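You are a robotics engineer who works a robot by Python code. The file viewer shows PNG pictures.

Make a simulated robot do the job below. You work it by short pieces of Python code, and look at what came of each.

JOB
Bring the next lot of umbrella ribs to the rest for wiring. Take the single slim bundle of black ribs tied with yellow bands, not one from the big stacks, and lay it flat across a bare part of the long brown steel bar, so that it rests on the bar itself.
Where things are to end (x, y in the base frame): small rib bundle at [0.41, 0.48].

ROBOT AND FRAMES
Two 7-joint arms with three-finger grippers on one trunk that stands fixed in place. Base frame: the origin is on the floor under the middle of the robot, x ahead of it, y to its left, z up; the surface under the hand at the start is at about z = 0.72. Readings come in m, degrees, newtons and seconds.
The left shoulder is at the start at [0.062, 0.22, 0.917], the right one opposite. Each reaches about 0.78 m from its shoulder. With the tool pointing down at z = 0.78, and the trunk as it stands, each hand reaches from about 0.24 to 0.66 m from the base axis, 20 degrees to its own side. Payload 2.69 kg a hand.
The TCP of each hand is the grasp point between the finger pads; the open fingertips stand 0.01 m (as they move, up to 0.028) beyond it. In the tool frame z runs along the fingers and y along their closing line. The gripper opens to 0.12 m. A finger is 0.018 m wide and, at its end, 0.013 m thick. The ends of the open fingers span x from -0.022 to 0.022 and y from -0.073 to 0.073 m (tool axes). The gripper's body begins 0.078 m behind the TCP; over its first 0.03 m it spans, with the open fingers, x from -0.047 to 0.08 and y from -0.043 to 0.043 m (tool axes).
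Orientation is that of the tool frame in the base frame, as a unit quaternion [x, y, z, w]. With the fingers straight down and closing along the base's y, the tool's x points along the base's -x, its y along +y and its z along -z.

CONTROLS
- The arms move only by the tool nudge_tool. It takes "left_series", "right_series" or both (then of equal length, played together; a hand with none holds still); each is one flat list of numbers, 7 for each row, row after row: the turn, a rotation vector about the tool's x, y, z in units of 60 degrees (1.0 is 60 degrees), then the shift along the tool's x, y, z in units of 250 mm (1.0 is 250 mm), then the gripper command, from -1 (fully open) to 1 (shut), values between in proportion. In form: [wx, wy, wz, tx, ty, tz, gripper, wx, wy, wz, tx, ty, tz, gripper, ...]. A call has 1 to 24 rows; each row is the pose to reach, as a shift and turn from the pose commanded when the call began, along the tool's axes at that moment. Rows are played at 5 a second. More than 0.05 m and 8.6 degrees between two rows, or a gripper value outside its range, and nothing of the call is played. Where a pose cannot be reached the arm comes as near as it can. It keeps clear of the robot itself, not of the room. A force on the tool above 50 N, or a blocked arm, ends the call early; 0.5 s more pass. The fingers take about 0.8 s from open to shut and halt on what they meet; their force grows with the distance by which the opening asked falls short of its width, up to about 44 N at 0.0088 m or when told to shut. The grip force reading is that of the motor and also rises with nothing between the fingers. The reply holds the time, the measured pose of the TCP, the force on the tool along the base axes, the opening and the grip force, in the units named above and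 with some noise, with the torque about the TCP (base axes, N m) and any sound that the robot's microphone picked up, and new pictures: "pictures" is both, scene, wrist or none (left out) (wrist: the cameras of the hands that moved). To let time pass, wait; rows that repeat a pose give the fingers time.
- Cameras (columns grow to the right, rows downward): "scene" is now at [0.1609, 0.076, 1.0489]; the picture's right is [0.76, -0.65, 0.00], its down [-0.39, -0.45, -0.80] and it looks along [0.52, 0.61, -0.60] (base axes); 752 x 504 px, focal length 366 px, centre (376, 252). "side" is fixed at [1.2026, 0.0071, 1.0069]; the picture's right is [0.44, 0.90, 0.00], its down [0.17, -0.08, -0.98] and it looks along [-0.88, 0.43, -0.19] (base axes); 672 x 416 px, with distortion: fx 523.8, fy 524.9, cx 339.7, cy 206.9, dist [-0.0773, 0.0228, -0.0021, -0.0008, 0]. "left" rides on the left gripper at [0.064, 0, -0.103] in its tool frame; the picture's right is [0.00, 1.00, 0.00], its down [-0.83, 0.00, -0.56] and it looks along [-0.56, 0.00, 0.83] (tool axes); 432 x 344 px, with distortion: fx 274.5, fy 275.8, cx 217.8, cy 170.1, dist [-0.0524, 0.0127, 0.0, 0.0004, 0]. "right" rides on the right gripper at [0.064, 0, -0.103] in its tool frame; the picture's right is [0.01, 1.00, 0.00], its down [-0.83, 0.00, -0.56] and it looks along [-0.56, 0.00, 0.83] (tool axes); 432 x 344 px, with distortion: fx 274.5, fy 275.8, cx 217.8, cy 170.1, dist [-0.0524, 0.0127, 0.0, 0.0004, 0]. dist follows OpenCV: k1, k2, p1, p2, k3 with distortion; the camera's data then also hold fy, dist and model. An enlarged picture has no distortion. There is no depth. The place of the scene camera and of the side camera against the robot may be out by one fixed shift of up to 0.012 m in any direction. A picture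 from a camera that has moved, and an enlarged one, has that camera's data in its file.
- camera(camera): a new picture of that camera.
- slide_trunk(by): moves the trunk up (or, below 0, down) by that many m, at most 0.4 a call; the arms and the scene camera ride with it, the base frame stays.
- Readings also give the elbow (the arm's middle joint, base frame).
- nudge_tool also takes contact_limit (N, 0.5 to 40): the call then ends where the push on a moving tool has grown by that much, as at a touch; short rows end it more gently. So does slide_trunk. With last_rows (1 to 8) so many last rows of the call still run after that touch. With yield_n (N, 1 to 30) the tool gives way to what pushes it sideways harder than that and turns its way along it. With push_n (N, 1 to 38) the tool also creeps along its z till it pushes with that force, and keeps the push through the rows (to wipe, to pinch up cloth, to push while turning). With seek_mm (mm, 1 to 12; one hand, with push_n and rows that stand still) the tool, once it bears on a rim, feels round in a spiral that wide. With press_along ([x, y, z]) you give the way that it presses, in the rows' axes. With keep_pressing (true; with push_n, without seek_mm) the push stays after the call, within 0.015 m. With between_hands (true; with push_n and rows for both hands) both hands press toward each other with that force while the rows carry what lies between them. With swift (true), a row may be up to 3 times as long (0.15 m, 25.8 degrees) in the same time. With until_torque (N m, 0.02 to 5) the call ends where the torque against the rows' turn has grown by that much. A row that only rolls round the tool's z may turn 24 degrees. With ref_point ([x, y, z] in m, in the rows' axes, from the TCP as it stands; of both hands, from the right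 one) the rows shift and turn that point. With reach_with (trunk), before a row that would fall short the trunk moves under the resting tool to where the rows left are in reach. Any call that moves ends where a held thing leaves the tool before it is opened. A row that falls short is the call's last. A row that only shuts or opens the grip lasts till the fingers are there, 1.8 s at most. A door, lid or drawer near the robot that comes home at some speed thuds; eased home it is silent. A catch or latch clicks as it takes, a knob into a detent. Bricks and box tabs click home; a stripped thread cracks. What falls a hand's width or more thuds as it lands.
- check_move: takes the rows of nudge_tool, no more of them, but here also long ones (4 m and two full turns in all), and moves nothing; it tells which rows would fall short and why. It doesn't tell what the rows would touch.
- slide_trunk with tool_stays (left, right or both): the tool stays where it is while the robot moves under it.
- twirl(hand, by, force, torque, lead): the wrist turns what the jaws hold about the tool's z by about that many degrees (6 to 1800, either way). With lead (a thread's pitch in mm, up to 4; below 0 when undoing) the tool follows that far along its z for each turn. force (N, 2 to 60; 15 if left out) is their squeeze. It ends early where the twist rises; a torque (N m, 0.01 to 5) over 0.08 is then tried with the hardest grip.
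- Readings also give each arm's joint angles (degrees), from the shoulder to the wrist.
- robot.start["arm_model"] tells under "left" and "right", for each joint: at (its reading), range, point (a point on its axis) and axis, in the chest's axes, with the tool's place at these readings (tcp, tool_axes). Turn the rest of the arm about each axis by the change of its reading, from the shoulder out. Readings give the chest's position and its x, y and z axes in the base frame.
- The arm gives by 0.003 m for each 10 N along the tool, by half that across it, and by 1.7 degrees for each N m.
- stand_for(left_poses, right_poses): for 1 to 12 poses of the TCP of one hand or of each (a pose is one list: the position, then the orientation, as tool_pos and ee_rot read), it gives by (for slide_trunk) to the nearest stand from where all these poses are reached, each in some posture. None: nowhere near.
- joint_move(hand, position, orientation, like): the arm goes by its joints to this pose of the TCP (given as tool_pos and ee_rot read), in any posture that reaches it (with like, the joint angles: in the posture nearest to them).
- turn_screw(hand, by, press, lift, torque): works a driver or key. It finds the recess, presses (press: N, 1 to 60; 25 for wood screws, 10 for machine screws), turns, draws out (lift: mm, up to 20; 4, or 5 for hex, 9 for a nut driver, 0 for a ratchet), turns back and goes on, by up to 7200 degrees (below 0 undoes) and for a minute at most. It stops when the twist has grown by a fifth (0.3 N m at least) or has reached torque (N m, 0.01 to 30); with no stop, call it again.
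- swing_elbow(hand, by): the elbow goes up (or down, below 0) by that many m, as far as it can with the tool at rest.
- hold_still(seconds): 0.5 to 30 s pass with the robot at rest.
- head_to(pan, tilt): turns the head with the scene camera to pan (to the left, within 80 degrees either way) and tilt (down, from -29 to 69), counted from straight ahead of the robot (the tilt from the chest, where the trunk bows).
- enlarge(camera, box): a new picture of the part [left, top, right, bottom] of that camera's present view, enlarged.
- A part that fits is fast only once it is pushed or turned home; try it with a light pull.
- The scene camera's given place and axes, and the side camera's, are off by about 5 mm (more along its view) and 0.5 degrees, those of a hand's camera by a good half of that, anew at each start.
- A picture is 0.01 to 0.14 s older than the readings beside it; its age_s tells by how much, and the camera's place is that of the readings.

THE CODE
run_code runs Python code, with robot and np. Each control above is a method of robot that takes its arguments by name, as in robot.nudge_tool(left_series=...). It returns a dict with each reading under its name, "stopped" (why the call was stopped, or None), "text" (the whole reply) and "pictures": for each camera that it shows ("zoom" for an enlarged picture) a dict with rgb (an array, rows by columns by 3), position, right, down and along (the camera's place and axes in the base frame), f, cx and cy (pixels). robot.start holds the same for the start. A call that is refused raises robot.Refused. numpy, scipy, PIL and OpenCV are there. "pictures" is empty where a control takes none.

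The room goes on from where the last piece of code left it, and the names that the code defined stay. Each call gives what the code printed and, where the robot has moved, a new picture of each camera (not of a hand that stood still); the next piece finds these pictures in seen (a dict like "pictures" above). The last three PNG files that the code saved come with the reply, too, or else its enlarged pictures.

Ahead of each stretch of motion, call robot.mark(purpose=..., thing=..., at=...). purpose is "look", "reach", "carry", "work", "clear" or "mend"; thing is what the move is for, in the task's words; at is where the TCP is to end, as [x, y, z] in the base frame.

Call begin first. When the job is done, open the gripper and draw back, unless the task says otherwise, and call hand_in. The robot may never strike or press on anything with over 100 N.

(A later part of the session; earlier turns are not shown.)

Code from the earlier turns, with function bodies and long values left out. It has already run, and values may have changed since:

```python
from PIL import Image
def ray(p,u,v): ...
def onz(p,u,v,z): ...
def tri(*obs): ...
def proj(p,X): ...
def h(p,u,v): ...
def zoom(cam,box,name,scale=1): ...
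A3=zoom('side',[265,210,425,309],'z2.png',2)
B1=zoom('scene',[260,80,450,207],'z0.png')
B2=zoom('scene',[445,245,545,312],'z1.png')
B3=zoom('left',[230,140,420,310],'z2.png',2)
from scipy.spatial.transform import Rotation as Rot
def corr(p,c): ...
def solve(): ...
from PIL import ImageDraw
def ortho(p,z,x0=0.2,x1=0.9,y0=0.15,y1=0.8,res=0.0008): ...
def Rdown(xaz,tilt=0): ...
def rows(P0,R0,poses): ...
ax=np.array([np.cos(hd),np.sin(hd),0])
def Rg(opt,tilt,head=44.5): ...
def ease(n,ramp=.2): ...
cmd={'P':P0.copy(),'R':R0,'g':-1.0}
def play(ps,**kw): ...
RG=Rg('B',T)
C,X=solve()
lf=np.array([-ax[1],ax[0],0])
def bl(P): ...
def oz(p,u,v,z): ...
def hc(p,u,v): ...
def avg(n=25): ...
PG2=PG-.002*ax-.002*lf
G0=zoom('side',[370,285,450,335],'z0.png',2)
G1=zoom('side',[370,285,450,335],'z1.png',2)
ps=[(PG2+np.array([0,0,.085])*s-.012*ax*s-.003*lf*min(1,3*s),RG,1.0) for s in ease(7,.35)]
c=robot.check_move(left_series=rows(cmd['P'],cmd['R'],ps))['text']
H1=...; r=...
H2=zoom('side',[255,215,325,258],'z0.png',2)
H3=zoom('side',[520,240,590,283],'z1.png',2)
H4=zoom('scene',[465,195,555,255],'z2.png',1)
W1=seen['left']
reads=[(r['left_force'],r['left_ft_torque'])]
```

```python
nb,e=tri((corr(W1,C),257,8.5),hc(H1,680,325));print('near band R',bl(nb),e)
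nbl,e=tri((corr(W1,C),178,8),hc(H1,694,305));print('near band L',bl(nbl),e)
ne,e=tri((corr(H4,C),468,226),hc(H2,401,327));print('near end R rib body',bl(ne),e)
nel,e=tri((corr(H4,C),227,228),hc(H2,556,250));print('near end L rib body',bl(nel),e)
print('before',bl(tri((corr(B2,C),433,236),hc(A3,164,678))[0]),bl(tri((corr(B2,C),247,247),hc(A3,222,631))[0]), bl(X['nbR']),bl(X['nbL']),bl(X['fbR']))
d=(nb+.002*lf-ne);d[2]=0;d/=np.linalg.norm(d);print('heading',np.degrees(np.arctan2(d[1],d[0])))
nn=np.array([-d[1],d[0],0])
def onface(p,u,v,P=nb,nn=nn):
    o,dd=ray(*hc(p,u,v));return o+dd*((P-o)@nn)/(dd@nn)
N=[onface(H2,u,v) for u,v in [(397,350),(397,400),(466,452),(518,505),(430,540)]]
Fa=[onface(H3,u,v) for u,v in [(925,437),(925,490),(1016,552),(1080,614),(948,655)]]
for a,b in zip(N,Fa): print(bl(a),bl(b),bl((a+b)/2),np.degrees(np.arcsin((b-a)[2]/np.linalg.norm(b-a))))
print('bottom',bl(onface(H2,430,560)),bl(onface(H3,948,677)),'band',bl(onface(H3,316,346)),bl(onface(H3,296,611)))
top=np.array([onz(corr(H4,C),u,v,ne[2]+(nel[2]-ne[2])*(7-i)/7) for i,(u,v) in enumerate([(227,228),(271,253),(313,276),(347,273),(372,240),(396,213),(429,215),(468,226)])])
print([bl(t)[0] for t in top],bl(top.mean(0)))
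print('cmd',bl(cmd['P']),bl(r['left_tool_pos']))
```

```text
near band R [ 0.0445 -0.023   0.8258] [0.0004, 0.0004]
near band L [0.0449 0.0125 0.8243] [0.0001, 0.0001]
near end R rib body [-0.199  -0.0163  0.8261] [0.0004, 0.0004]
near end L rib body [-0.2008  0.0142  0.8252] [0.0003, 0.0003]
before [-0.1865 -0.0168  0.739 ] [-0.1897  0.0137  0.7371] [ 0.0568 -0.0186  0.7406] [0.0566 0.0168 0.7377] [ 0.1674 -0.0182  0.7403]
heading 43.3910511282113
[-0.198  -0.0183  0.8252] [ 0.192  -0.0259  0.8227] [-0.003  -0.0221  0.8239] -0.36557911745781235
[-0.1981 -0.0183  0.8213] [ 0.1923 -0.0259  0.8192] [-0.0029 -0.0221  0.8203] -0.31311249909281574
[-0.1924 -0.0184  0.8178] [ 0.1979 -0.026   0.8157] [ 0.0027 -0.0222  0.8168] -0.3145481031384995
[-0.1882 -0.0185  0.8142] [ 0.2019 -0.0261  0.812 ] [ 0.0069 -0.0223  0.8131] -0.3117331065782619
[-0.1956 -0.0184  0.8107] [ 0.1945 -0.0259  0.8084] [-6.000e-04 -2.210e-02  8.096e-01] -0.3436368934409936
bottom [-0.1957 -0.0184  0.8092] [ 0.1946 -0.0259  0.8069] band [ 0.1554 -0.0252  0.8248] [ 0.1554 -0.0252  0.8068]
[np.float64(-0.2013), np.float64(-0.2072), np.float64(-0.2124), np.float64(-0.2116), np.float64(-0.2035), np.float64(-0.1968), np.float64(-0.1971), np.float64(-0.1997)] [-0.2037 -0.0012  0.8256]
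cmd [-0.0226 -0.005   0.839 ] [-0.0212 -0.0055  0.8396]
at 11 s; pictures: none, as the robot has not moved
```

```python
b0=(X['bRNT']+X['bRFT'])/2;b1=(X['bLNT']+X['bLFT'])/2;ub=b1-b0;ub[2]=0;ub/=np.linalg.norm(ub);nbv=np.array([ub[1],-ub[0],0])
def bb(P): d=np.array(P)-b0;return np.round([d@ub,d@nbv,P[2]],4)
print(b0,ub,nbv,'target',bb([.41,.48,0]))
for nm,a,b in [('head',(328,298),(433,308)),('tail',(480,296),(320,412)),('head2',(256,249),(525,315)),('tail2',(410,256),(408,412)),('h3',(505,266),(300,452)),('h4',(548,283),(268,467))]:
    q,e=tri((corr(B1,C),*a),hc(B3,*b));print(nm,bb(q),e)
for k in ('w1','w2','tipR'): print(k,bb(X[k]))
for z in (.75,.755,.76):
    print(z,'scene inner',[bb(onz(corr(B1,C),u,v,z))[:2].tolist() for u,v in [(280,324),(330,324),(380,331),(430,329),(480,319)]])
    print(z,'left inner',[bb(oz(B3,u,v,z))[:2].tolist() for u,v in [(480,238),(440,270),(400,298),(350,322),(310,352),(290,380)]])
E=Image.fromarray((255*(B1['rgb']/255)**.7).astype(np.uint8));dr=ImageDraw.Draw(E)
E2_=Image.fromarray((255*(B3['rgb']/255)**.7).astype(np.uint8)).resize((864,686));dr2=ImageDraw.Draw(E2_)
for hdg,col in ((47.5,'red'),(42,'lime')):
    a=np.array([np.cos(np.radians(hdg)),np.sin(np.radians(hdg)),0]);l=np.array([-a[1],a[0],0]);c=b0+.045*ub
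    pts=[c+a*s+l*t for s,t in ((0,.017),(.219,.017),(.219,-.017),(0,-.017))]
    dr.line([tuple(proj(corr(B1,C),p)) for p in pts],fill=col);dr2.line([tuple(2*proj(corr(B3,C),p)) for p in pts],fill=col)
E.save('z0.png');E2_.save('z1.png')
```

```text
[0.44828499 0.44953698 0.75504754] [-0.73759573  0.67524257  0.        ] [0.67524257 0.73759573 0.        ] target [ 0.0488 -0.0034  0.    ]
head [0.0485 0.2233 0.7613] [0.0004, 0.0004]
tail [-0.0263  0.2461  0.7545] [0.0, 0.0]
head2 [0.0806 0.2236 0.7869] [0.0016, 0.0016]
tail2 [0.0092 0.2551 0.7718] [0.0003, 0.0003]
h3 [-0.0388  0.2408  0.7724] [0.0001, 0.0001]
h4 [-0.0614  0.2495  0.7614] [0.0011, 0.0011]
w1 [0.0308 0.0272 0.763 ]
w2 [ 0.0171 -0.0757  0.7483]
tipR [0.1069 0.0303 0.7686]
0.75 scene inner [[0.0721, 0.2179], [0.0473, 0.2188], [0.0219, 0.2109], [-0.0026, 0.2142], [-0.0268, 0.2275]]
0.75 left inner [[0.081, 0.2162], [0.0598, 0.2187], [0.039, 0.2194], [0.016, 0.215], [-0.0072, 0.2167], [-0.0246, 0.2241]]
0.755 scene inner [[0.0701, 0.206], [0.0458, 0.2068], [0.0207, 0.1991], [-0.0032, 0.2023], [-0.0271, 0.2154]]
0.755 left inner [[0.0822, 0.2112], [0.0613, 0.2137], [0.0408, 0.2144], [0.0181, 0.2101], [-0.0048, 0.2117], [-0.0218, 0.219]]
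0.76 scene inner [[0.0681, 0.1941], [0.0442, 0.1949], [0.0196, 0.1873], [-0.0039, 0.1905], [-0.0273, 0.2033]]
0.76 left inner [[0.0833, 0.2062], [0.0627, 0.2087], [0.0426, 0.2094], [0.0202, 0.2051], [-0.0023, 0.2067], [-0.0191, 0.2139]]
at 11 s; pictures: z0.png, z1.png
```

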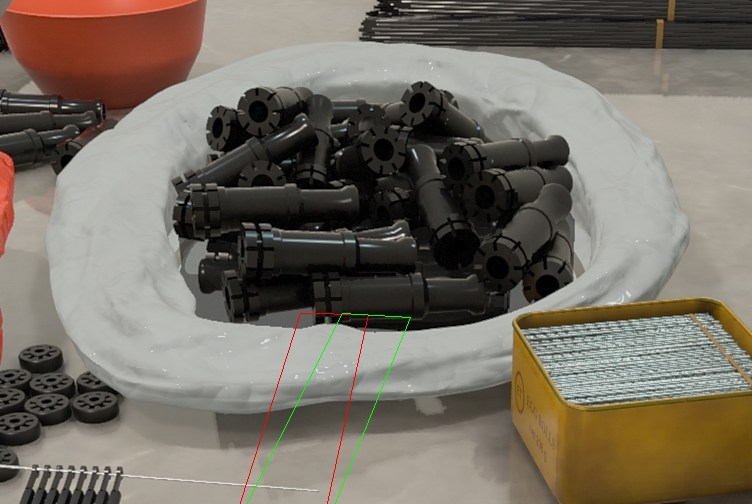

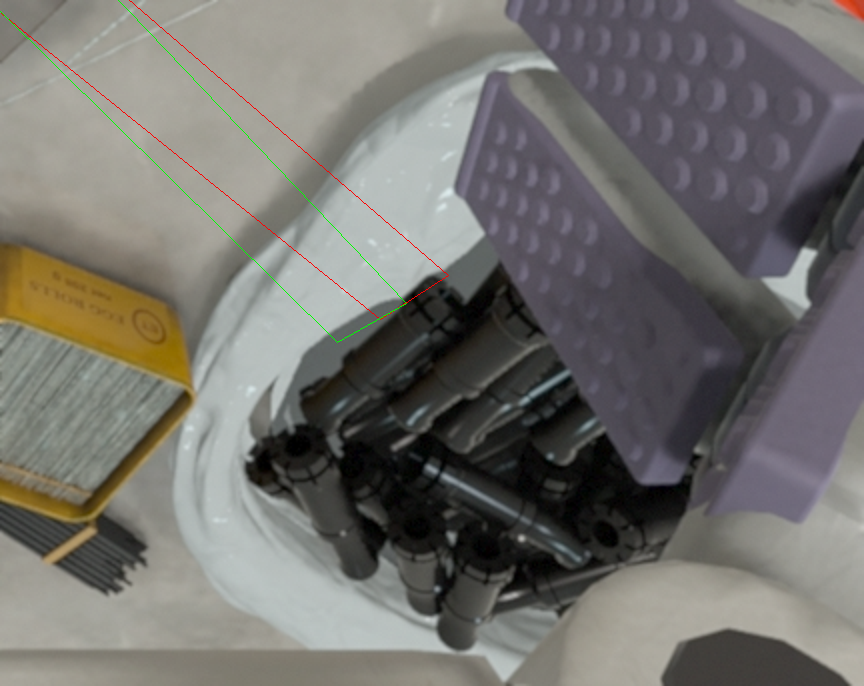

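```python
dyaw=41-43.4
Rz=lambda a:Rot.from_euler('z',a,degrees=True)
RP=Rz(dyaw)*RG
off=Rz(dyaw).apply(.0182*ax+.0005*lf)
ctr=b0+.046*ub
PP=ctr-off;PP[2]=.755+.031
hov=PP+[0,0,.026]
a=cmd['P'].copy();c1=a+(hov-a)*.35-.03*nbv;c1[2]=a[2]+.01;c2=hov+[0,0,.05]
ps=[((1-s)**3*a+3*s*(1-s)**2*c1+3*s*s*(1-s)*c2+s**3*hov,Rz(dyaw*s)*RG,1.0) for s in ease(14,.3)]
c=robot.check_move(left_series=rows(cmd['P'],cmd['R'],ps+[(PP,RP,1.0),(PP+[0,0,.1],RP,1.0)]))['text'];print(c,ctr,PP)
if c.startswith('every'):
    robot.mark(purpose='carry',thing='slim bundle of black ribs',at=PP.tolist())
    r=play(ps);reads.append((r['left_force'],r['left_ft_torque']))
    J1=zoom('side',[265,170,545,343],'z0.png',2);J1['cam']='side'
    J2=zoom('side',[350,220,440,276],'z1.png',2);J2['cam']='side'
    J3=zoom('left',[0,0,432,344],'z2.png',2);J3['cam']='left'
```

```text
every row is in reach [0.41435559 0.48059814 0.75504754] [0.40118684 0.46802539 0.786     ]
time_s: 14.2
left_tool_pos: [0.4023, 0.469, 0.8121]
left_ee_rot: [0.921, 0.355, 0.151, -0.057]
left_force: [0.2, -0.8, -4.2]
left_ft_torque: [-0.04, 0.03, 0.0]
left_gripper_width: 0.0345
left_grasp_force: 43.3
left_joint angles: [161.0, -15.5, -69.4, 110.4, -110.5, 57.8, -46.0]
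left_elbow: [0.2905, 0.1683, 1.0929]
left joints allow a turn about the tool's z of: [130.0, -220.0]
trunk travel left (down, up): [-0.288, 0.149]
chest position: [0.0459, -0.0005, 0.9278]
chest axes: [[0.853, -0.0001, -0.5219], [0.0, 1.0, -0.0002], [0.5219, 0.0002, 0.853]]
head pan, tilt: [49.6, 36.6]
at 14 s; pictures: scene, left, side, z0.png, z1.png, z2.png
```

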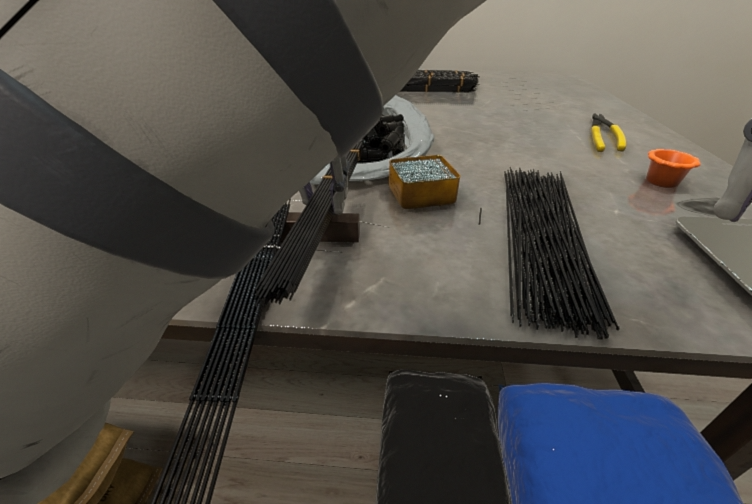

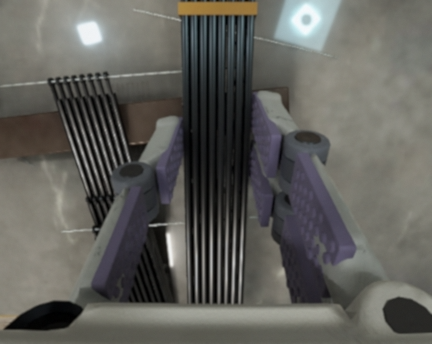

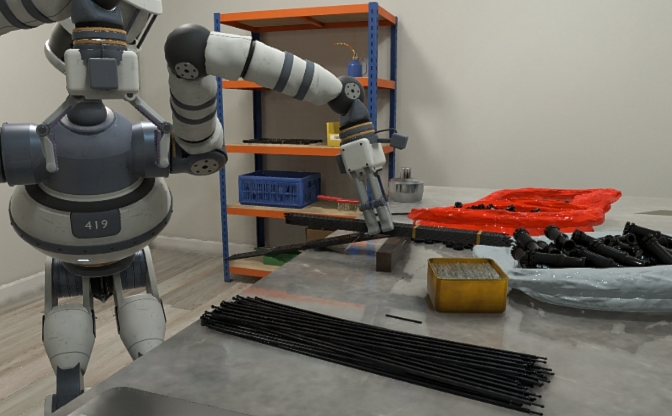

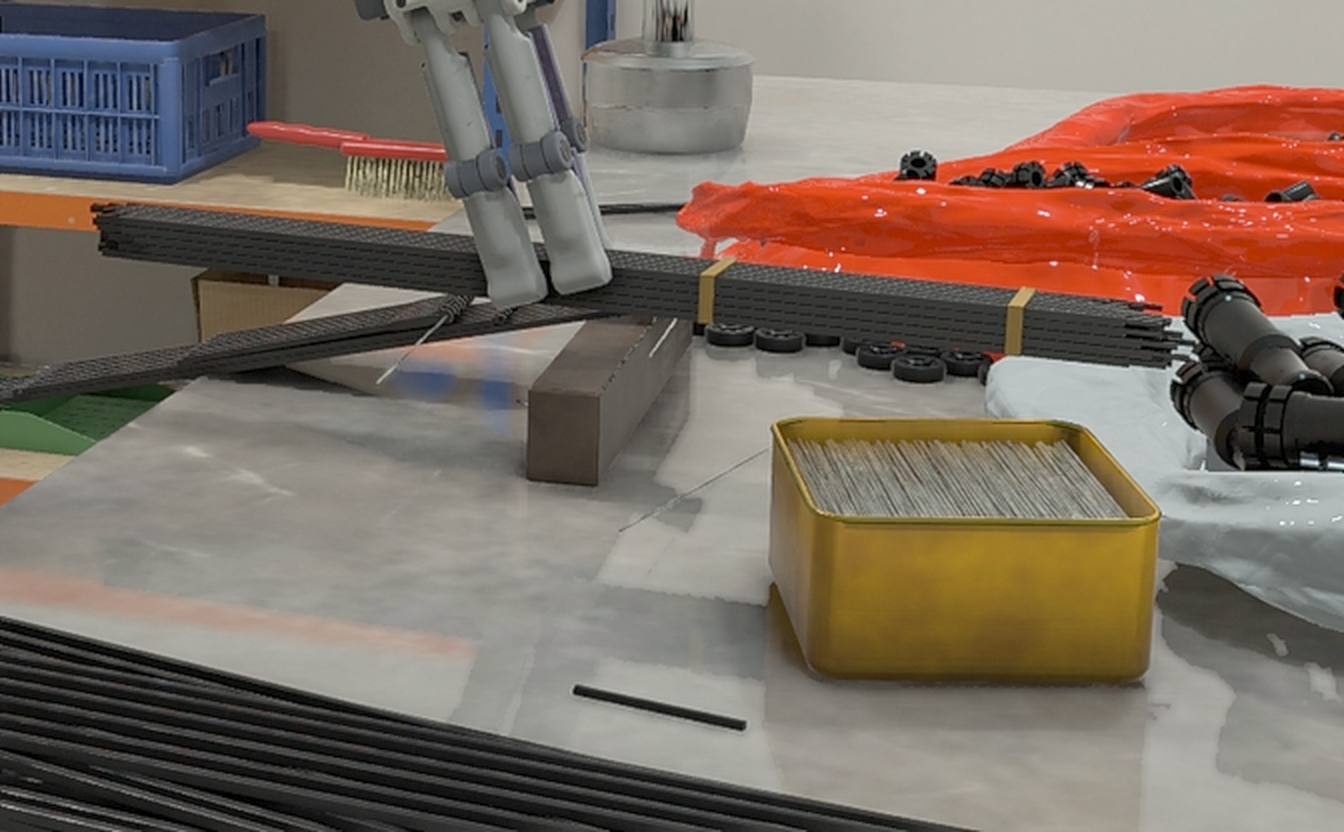

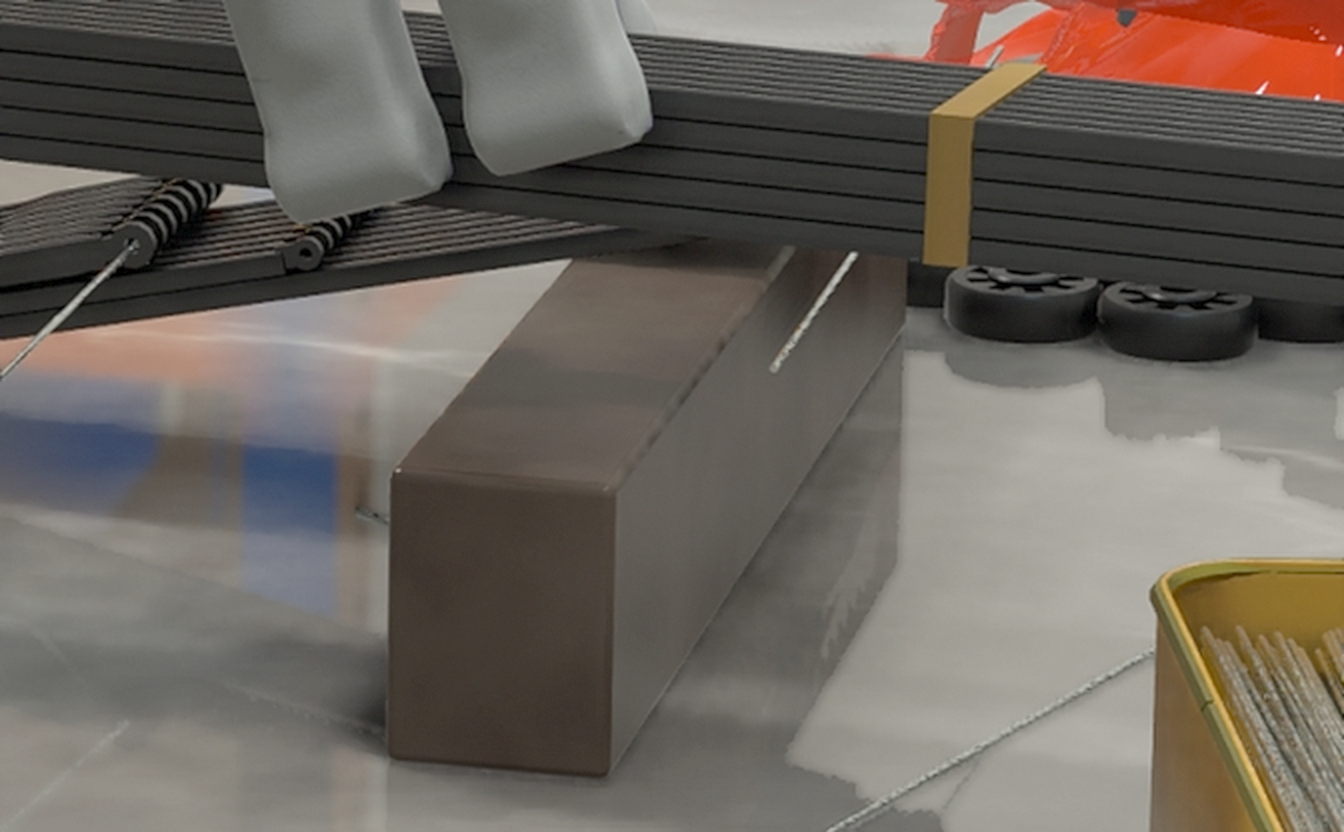

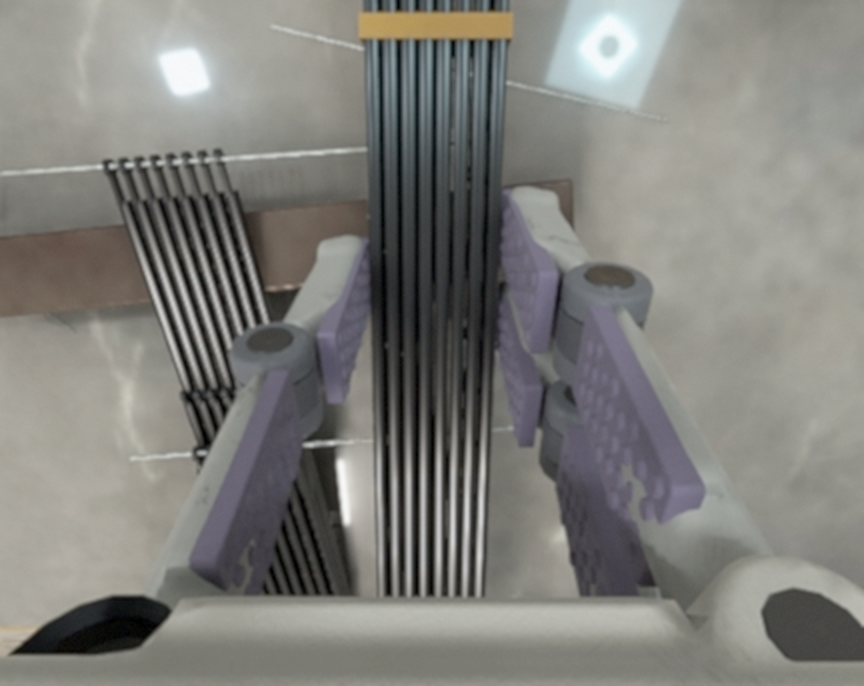

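```python
qR,e1=tri(hc(J3,513,25),hc(J2,952,117));qL,e2=tri(hc(J3,358,25),hc(J2,1027,65));print(bb(qR),bb(qL),e1,e2)
d=Rz(41).apply([1,0,0]);nn2=np.array([-d[1],d[0],0])
print('COM',bb((qR+qL)/2-.0487*d))
print('band bottom',bb(onface(J2,946,265,qR,nn2)),'near bottom',bb(onface(J1,125,257,qR,nn2)),'far bottom',bb(onface(J1,1130,364,qR,nn2)))
print('bar in wrist',[bb(oz(J3,u,v,.755)) for u,v in [(572,180),(360,200),(10,238),(10,316),(285,290)]])
K1=zoom('scene',[290,135,400,209],'z0.png')
```

```text
[0.0226 0.0477 0.7971] [0.0581 0.0515 0.7958] [0.0002, 0.0002] [0.0001, 0.0001]
COM [0.0459 0.0012 0.7964]
band bottom [0.0226 0.0478 0.7793] near bottom [ 0.05   -0.1919  0.7824] far bottom [0.0056 0.1966 0.7801]
bar in wrist [array([-3.00e-04,  1.21e-02,  7.55e-01]), array([0.0688, 0.0127, 0.755 ]), array([0.1865, 0.012 , 0.755 ]), array([ 0.1948, -0.0139,  0.755 ]), array([ 0.0984, -0.0143,  0.755 ])]
at 14 s; pictures: z0.png
```

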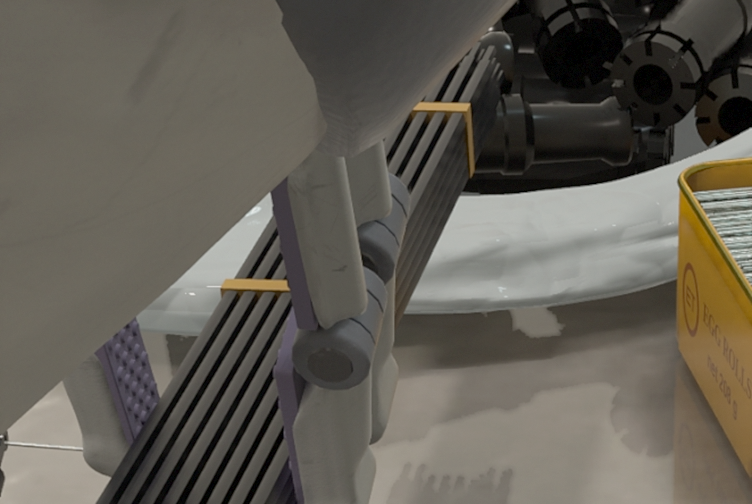

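```python
a=cmd['P'].copy();tgt=PP-.001*nbv;tgt[2]=.7845
RP2=RP*Rot.from_euler('y',.3,degrees=True)
ps=[(a+(tgt-a)*s,RP2,1.0) for s in (.15,.32,.48,.6,.7,.78,.85,.9,.95,1)]
r=play(ps,contact_limit=2.5)
J1=zoom('side',[265,170,545,343],'z0.png',2);J1['cam']='side'
J2=zoom('side',[350,220,440,276],'z1.png',2);J2['cam']='side'
```

```text
time_s: 16.5
left_tool_pos: [0.4011, 0.4683, 0.7892]
left_ee_rot: [0.92, 0.355, 0.153, -0.059]
left_force: [0.0, -0.6, -2.1]
left_ft_torque: [0.0, 0.01, 0.0]
left_gripper_width: 0.0345
left_grasp_force: 43.7
left_joint angles: [159.5, -15.1, -67.0, 112.7, -106.5, 54.4, -49.0]
left_elbow: [0.2936, 0.1684, 1.0849]
left joints allow a turn about the tool's z of: [130.0, -220.0]
trunk travel left (down, up): [-0.289, 0.149]
chest position: [0.0458, -0.0006, 0.9278]
chest axes: [[0.853, -0.0001, -0.5219], [0.0, 1.0, -0.0001], [0.5219, 0.0001, 0.853]]
head pan, tilt: [49.6, 36.6]
stopped in row 9 (left hand): the force on the tool changed by as much as was asked; the commanded pose now lies on the row's line, as far along as the tool got
at 17 s; pictures: scene, left, side, z0.png, z1.png
```

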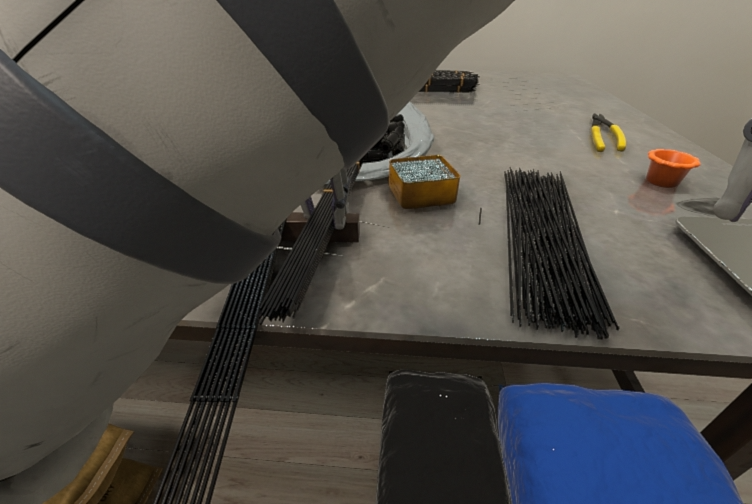

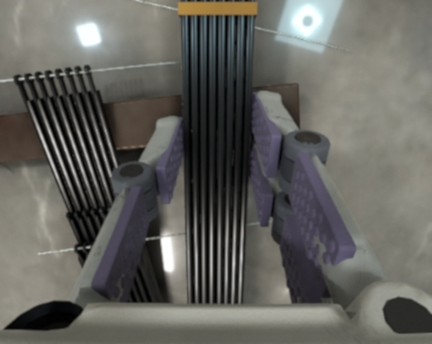

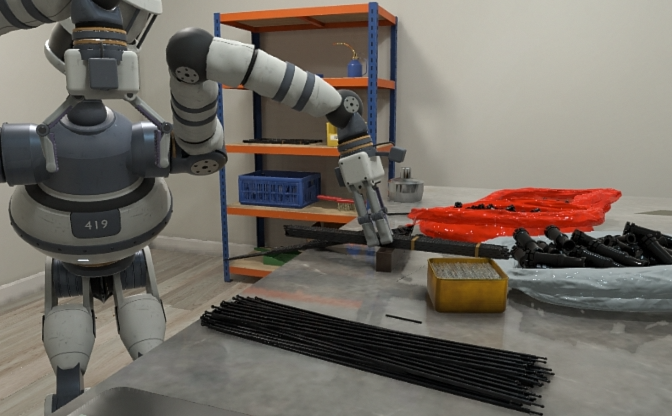

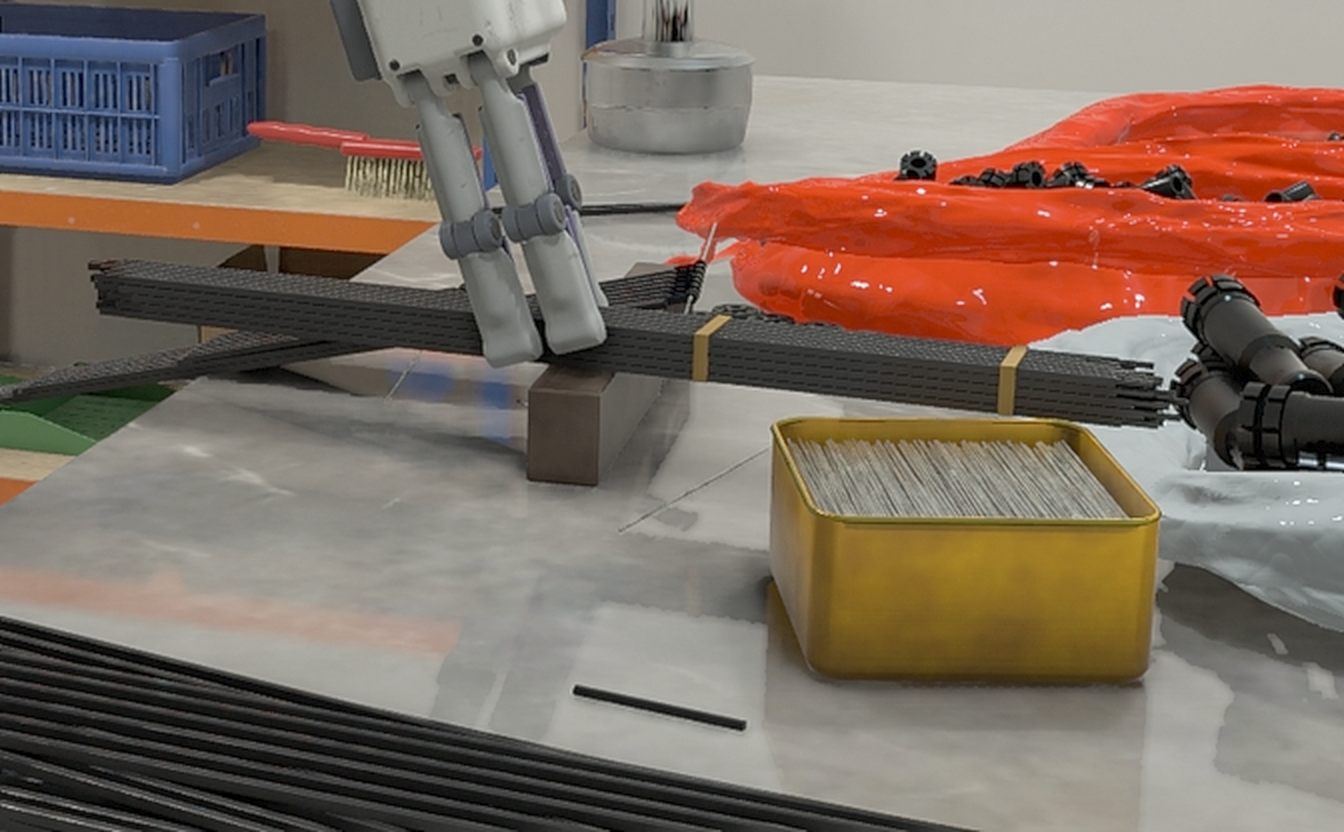

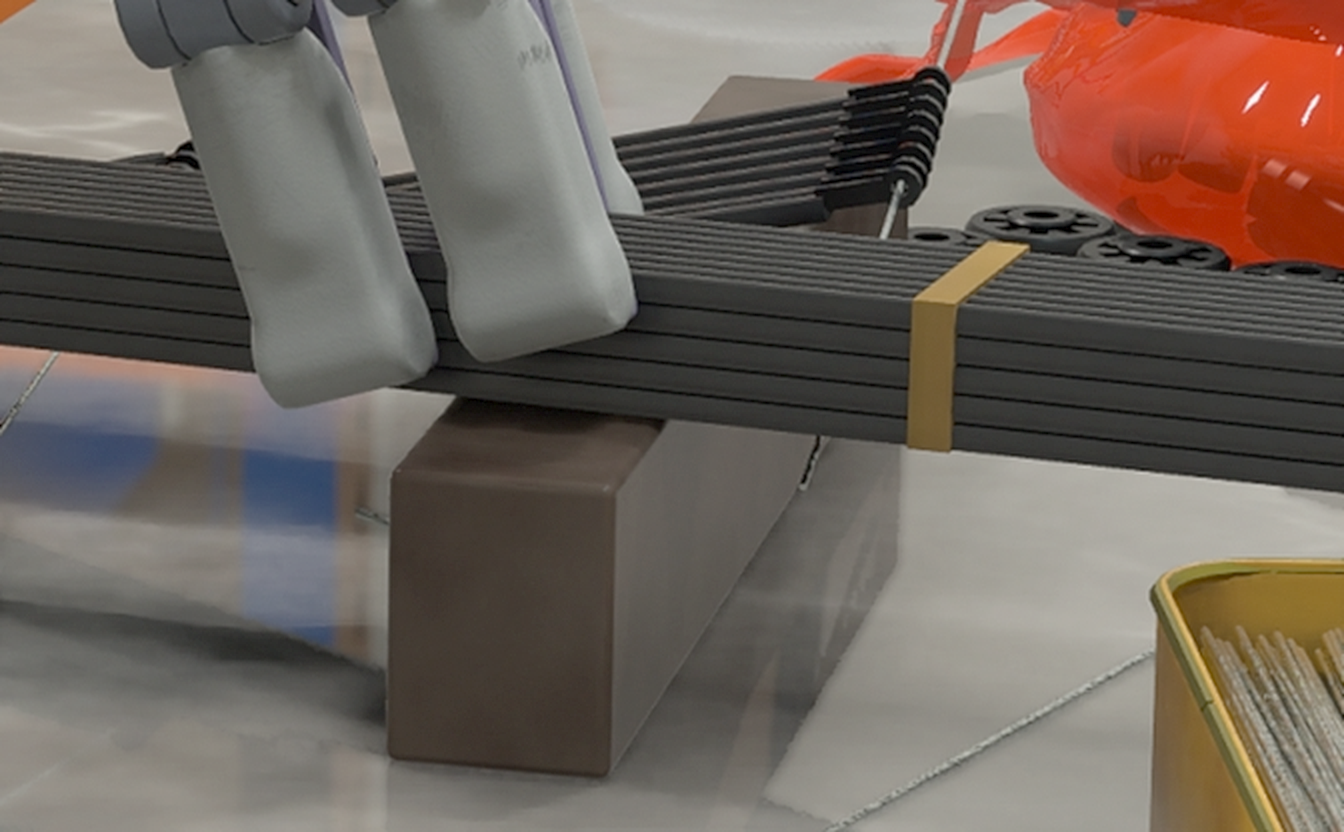

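```python
M1=zoom('side',[205,205,425,341],'z0.png',2);M1['cam']='side'
M2=zoom('scene',[120,220,400,504],'z1.png');M2['cam']='scene'
M3=zoom('left',[0,0,432,344],'z2.png',2);M3['cam']='left'
print('tipR now',bb(tri(hc(M3,176,137),hc(J2,903,186))[0]))
print('wire end', bb(onface(J2,803,488,b0+.031*ub,ub)))
print('band bottom',bb(onface(J2,930,450,qR,nn2)))
```

```text
tipR now [0.1097 0.0305 0.7676]
wire end [0.031  0.0302 0.7485]
band bottom [0.0228 0.0465 0.7568]
at 17 s; pictures: z0.png, z1.png, z2.png
```

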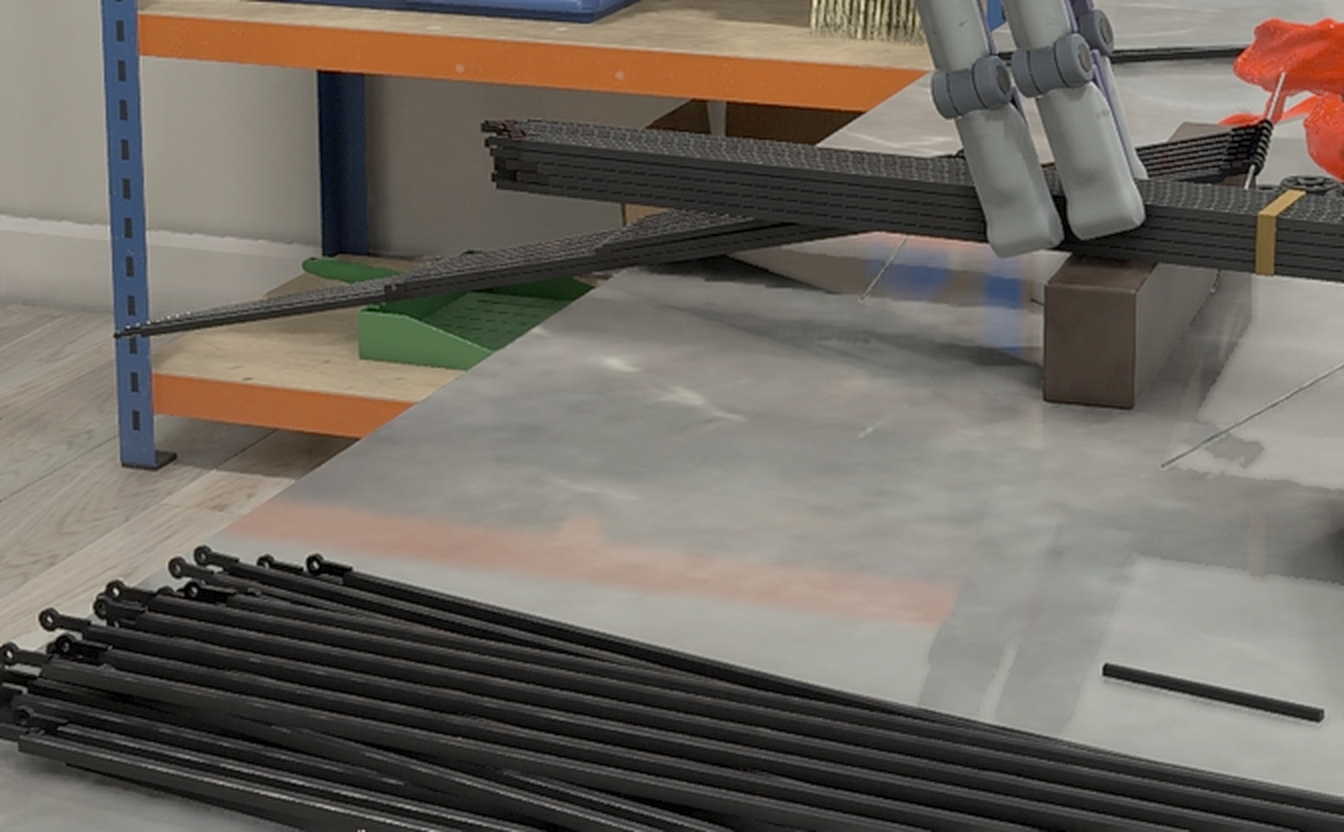

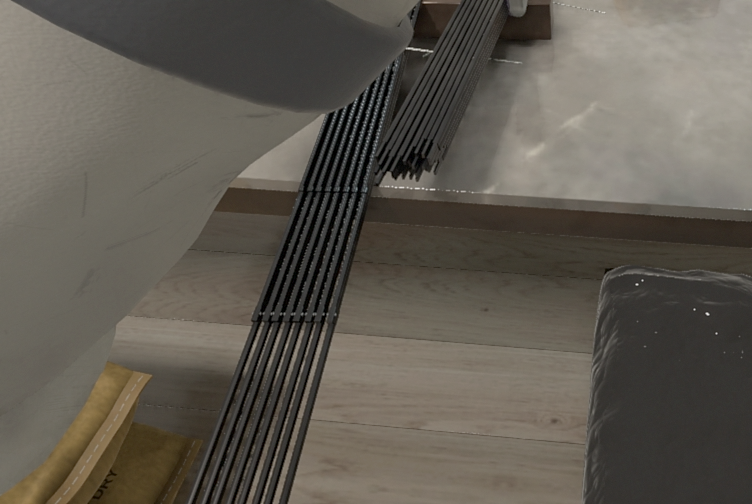

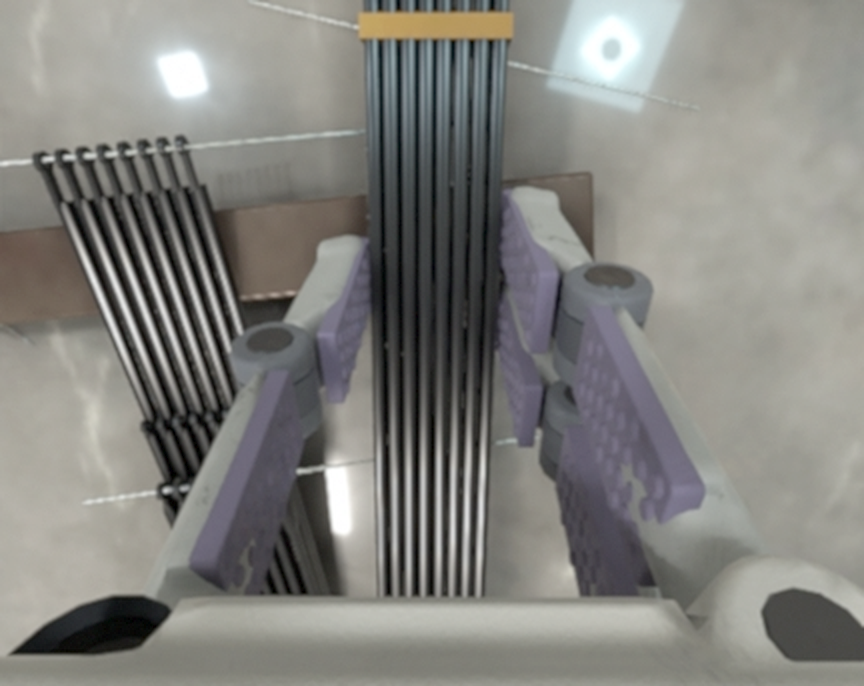

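```python
for nm,u,v in [('end',116,335),('joint',390,292),('str end',594,252)]: print(nm,bb(onface(M1,u,v,b0+.105*ub,ub)))
print('joint tri',bb(tri(hc(M1,392,290),(corr(M2,C),334,316))[0]),'str',bb(tri(hc(M1,594,250),(corr(M2,C),367,194))[0]))
print('table edge',[bb(onz(corr(M2,C),u,v,.72)) for u,v in [(235,178),(290,181),(420,189),(700,205)]])
print('table edge side',[bb(oz(M1,u,v,.72)) for u,v in [(625,270),(860,122),(400,415)]])
print('wire2 now',bb(tri(hc(M1,862,300),(corr(M2,C),522,62))[0]))
print('ribs at start',bb(onface(A3,430,318,b0+.105*ub,ub)),bb(onface(A3,330,333,b0+.105*ub,ub)),bb(onface(A3,35,372,b0+.105*ub,ub)),bb(onface(A3,880,240,b0+.105*ub,ub)))
```

```text
end [ 0.105  -0.3727  0.6786]
joint [ 0.105  -0.2664  0.7033]
str end [ 0.105  -0.1914  0.7234]
joint tri [ 0.1028 -0.2636  0.7056] str [ 0.1032 -0.1907  0.7246]
table edge [array([ 0.1954, -0.1762,  0.72  ]), array([ 0.1585, -0.1776,  0.72  ]), array([ 0.0726, -0.1815,  0.72  ]), array([-0.1048, -0.1886,  0.72  ])]
table edge side [array([ 0.0984, -0.1779,  0.72  ]), array([ 0.3332, -0.164 ,  0.72  ]), array([-0.0646, -0.1862,  0.72  ])]
wire2 now [ 0.0178 -0.0727  0.7409]
ribs at start [ 0.105  -0.1605  0.7229] [ 0.105  -0.1863  0.717 ] [ 0.105  -0.2647  0.7006] [ 0.105  -0.0495  0.7505]
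at 17 s; pictures: none, as the robot has not moved
```

```python
cmd['R']=RP2;cmd['P']=np.array([tgt[0],tgt[1],.7888])
a=cmd['P'].copy();PA=a.copy()
way=[(0,.003),(0,.007),(0,.011),(-.003,.014),(-.012,.016),(-.023,.016),(-.032,.015),(-.036,.011),(-.036,.005),(-.036,.001)]
ps=[(a+du*ub+[0,0,dz],RP2,1.0) for du,dz in way]
robot.mark(purpose='mend',thing='slim bundle of black ribs',at=ps[-1][0].tolist())
r=play(ps)
J1=zoom('side',[215,170,545,374],'z0.png',2);J1['cam']='side'
J2=zoom('side',[350,220,440,276],'z1.png',2);J2['cam']='side'
J3=zoom('left',[0,0,300,239],'z2.png',2);J3['cam']='left'
```

```text
time_s: 19.5
left_tool_pos: [0.428, 0.4422, 0.79]
left_ee_rot: [0.92, 0.355, 0.153, -0.059]
left_force: [-0.7, -0.3, -4.6]
left_ft_torque: [-0.05, 0.04, -0.05]
left_gripper_width: 0.0345
left_grasp_force: 44.2
left_joint angles: [157.8, -19.5, -65.8, 110.3, -106.7, 55.7, -42.1]
left_elbow: [0.2976, 0.1471, 1.0729]
left joints allow a turn about the tool's z of: [130.0, -130.0]
trunk travel left (down, up): [-0.289, 0.149]
chest position: [0.0459, -0.0005, 0.9278]
chest axes: [[0.853, -0.0001, -0.5219], [0.0, 1.0, -0.0002], [0.5219, 0.0002, 0.853]]
head pan, tilt: [49.6, 36.6]
at 20 s; pictures: scene, left, side, z0.png, z1.png, z2.png
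```

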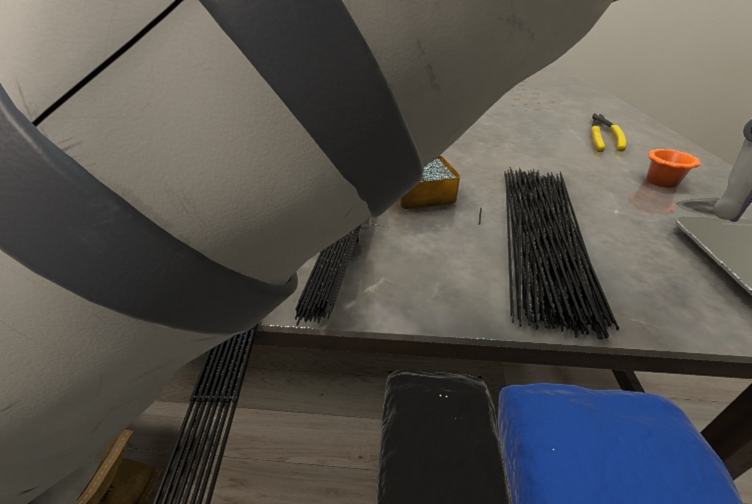

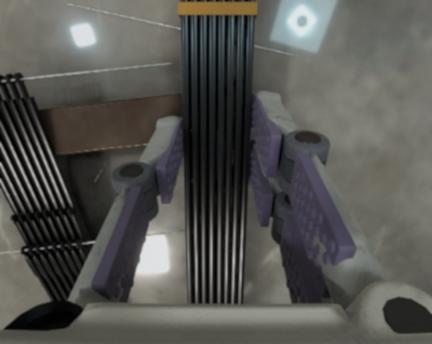

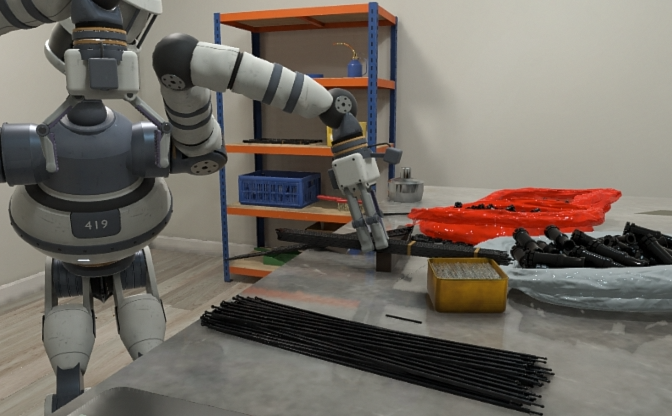

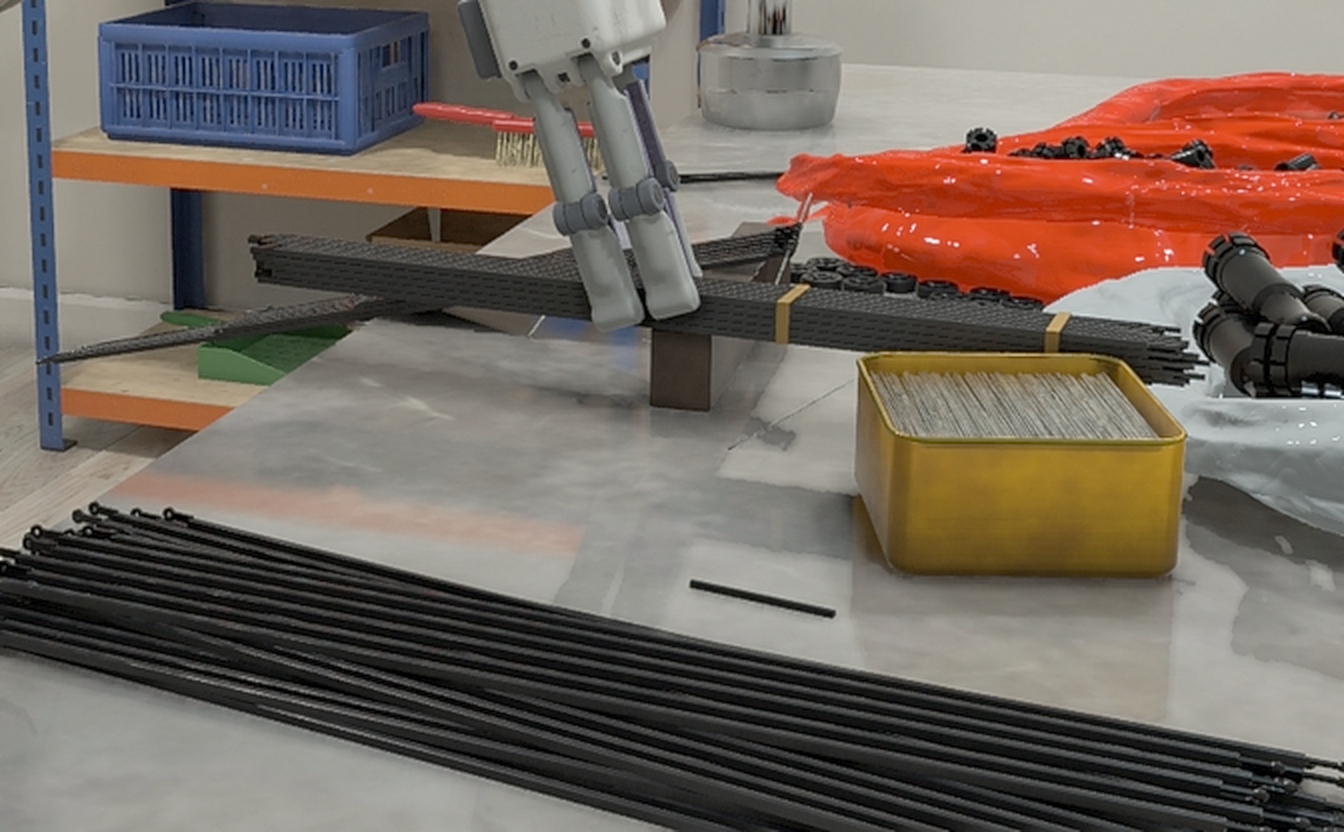

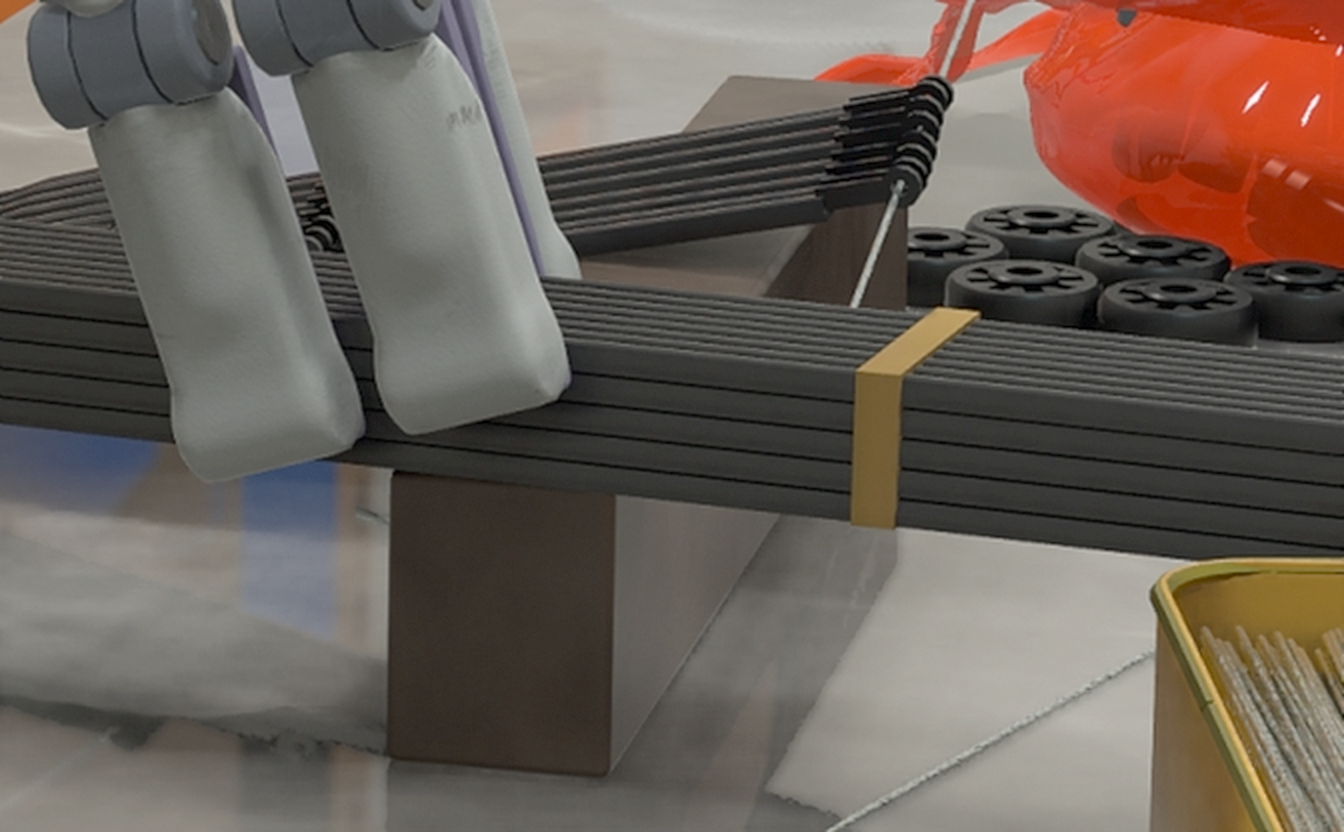

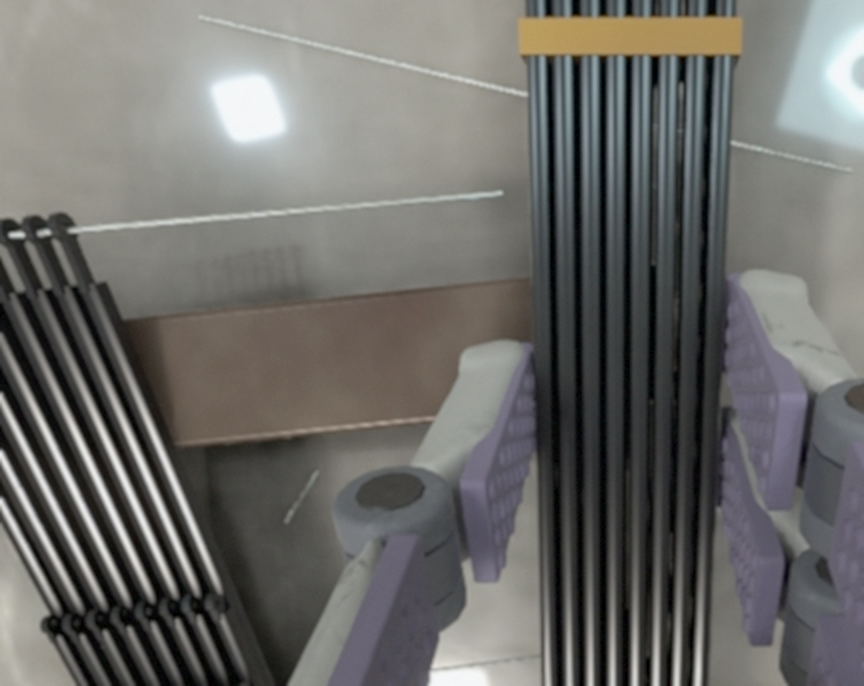

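```python
N1=zoom('side',[300,220,390,276],'z0.png',2);N1['cam']='side'
N2=zoom('left',[0,170,220,344],'z1.png',2);N2['cam']='left'
N3=zoom('scene',[160,310,280,430],'z2.png');N3['cam']='scene'
tR,e=tri(hc(J3,72,230),hc(J2,901,187));print('tipR',bb(tR),e)
# wire 1 end: wrist ray cut by the side camera's plane through the wire
o1,d1=ray(*hc(J2,901,187));_,d2=ray(*hc(J2,854,304));npl=np.cross(d1,d2)
o,dd=ray(*hc(J3,502,193));w=o+dd*((o1-o)@npl)/(dd@npl);print('w1 end',bb(w),np.degrees(np.arctan2((tR-w)[2],(tR-w)@ub)))
print('w2 end',bb(onface(J1,529,337,b0+.0175*ub,ub)))
qR,e1=tri(hc(J3,742,36),hc(J2,880,375));qL,e2=tri(hc(J3,519,36),hc(J2,958,310));print(bb(qR),bb(qL),'bottom',bb(onface(J2,874,527,qR,nn2)))
```

```text
tipR [0.108  0.0289 0.7674] [0.0003, 0.0003]
w1 end [0.0317 0.029  0.7527] 10.925610368626849
w2 end [ 0.0175 -0.0735  0.7419]
[-0.0134  0.0458  0.7752] [0.0223 0.0495 0.7741] bottom [-0.0134  0.0458  0.7573]
at 20 s; pictures: z0.png, z1.png, z2.png
```

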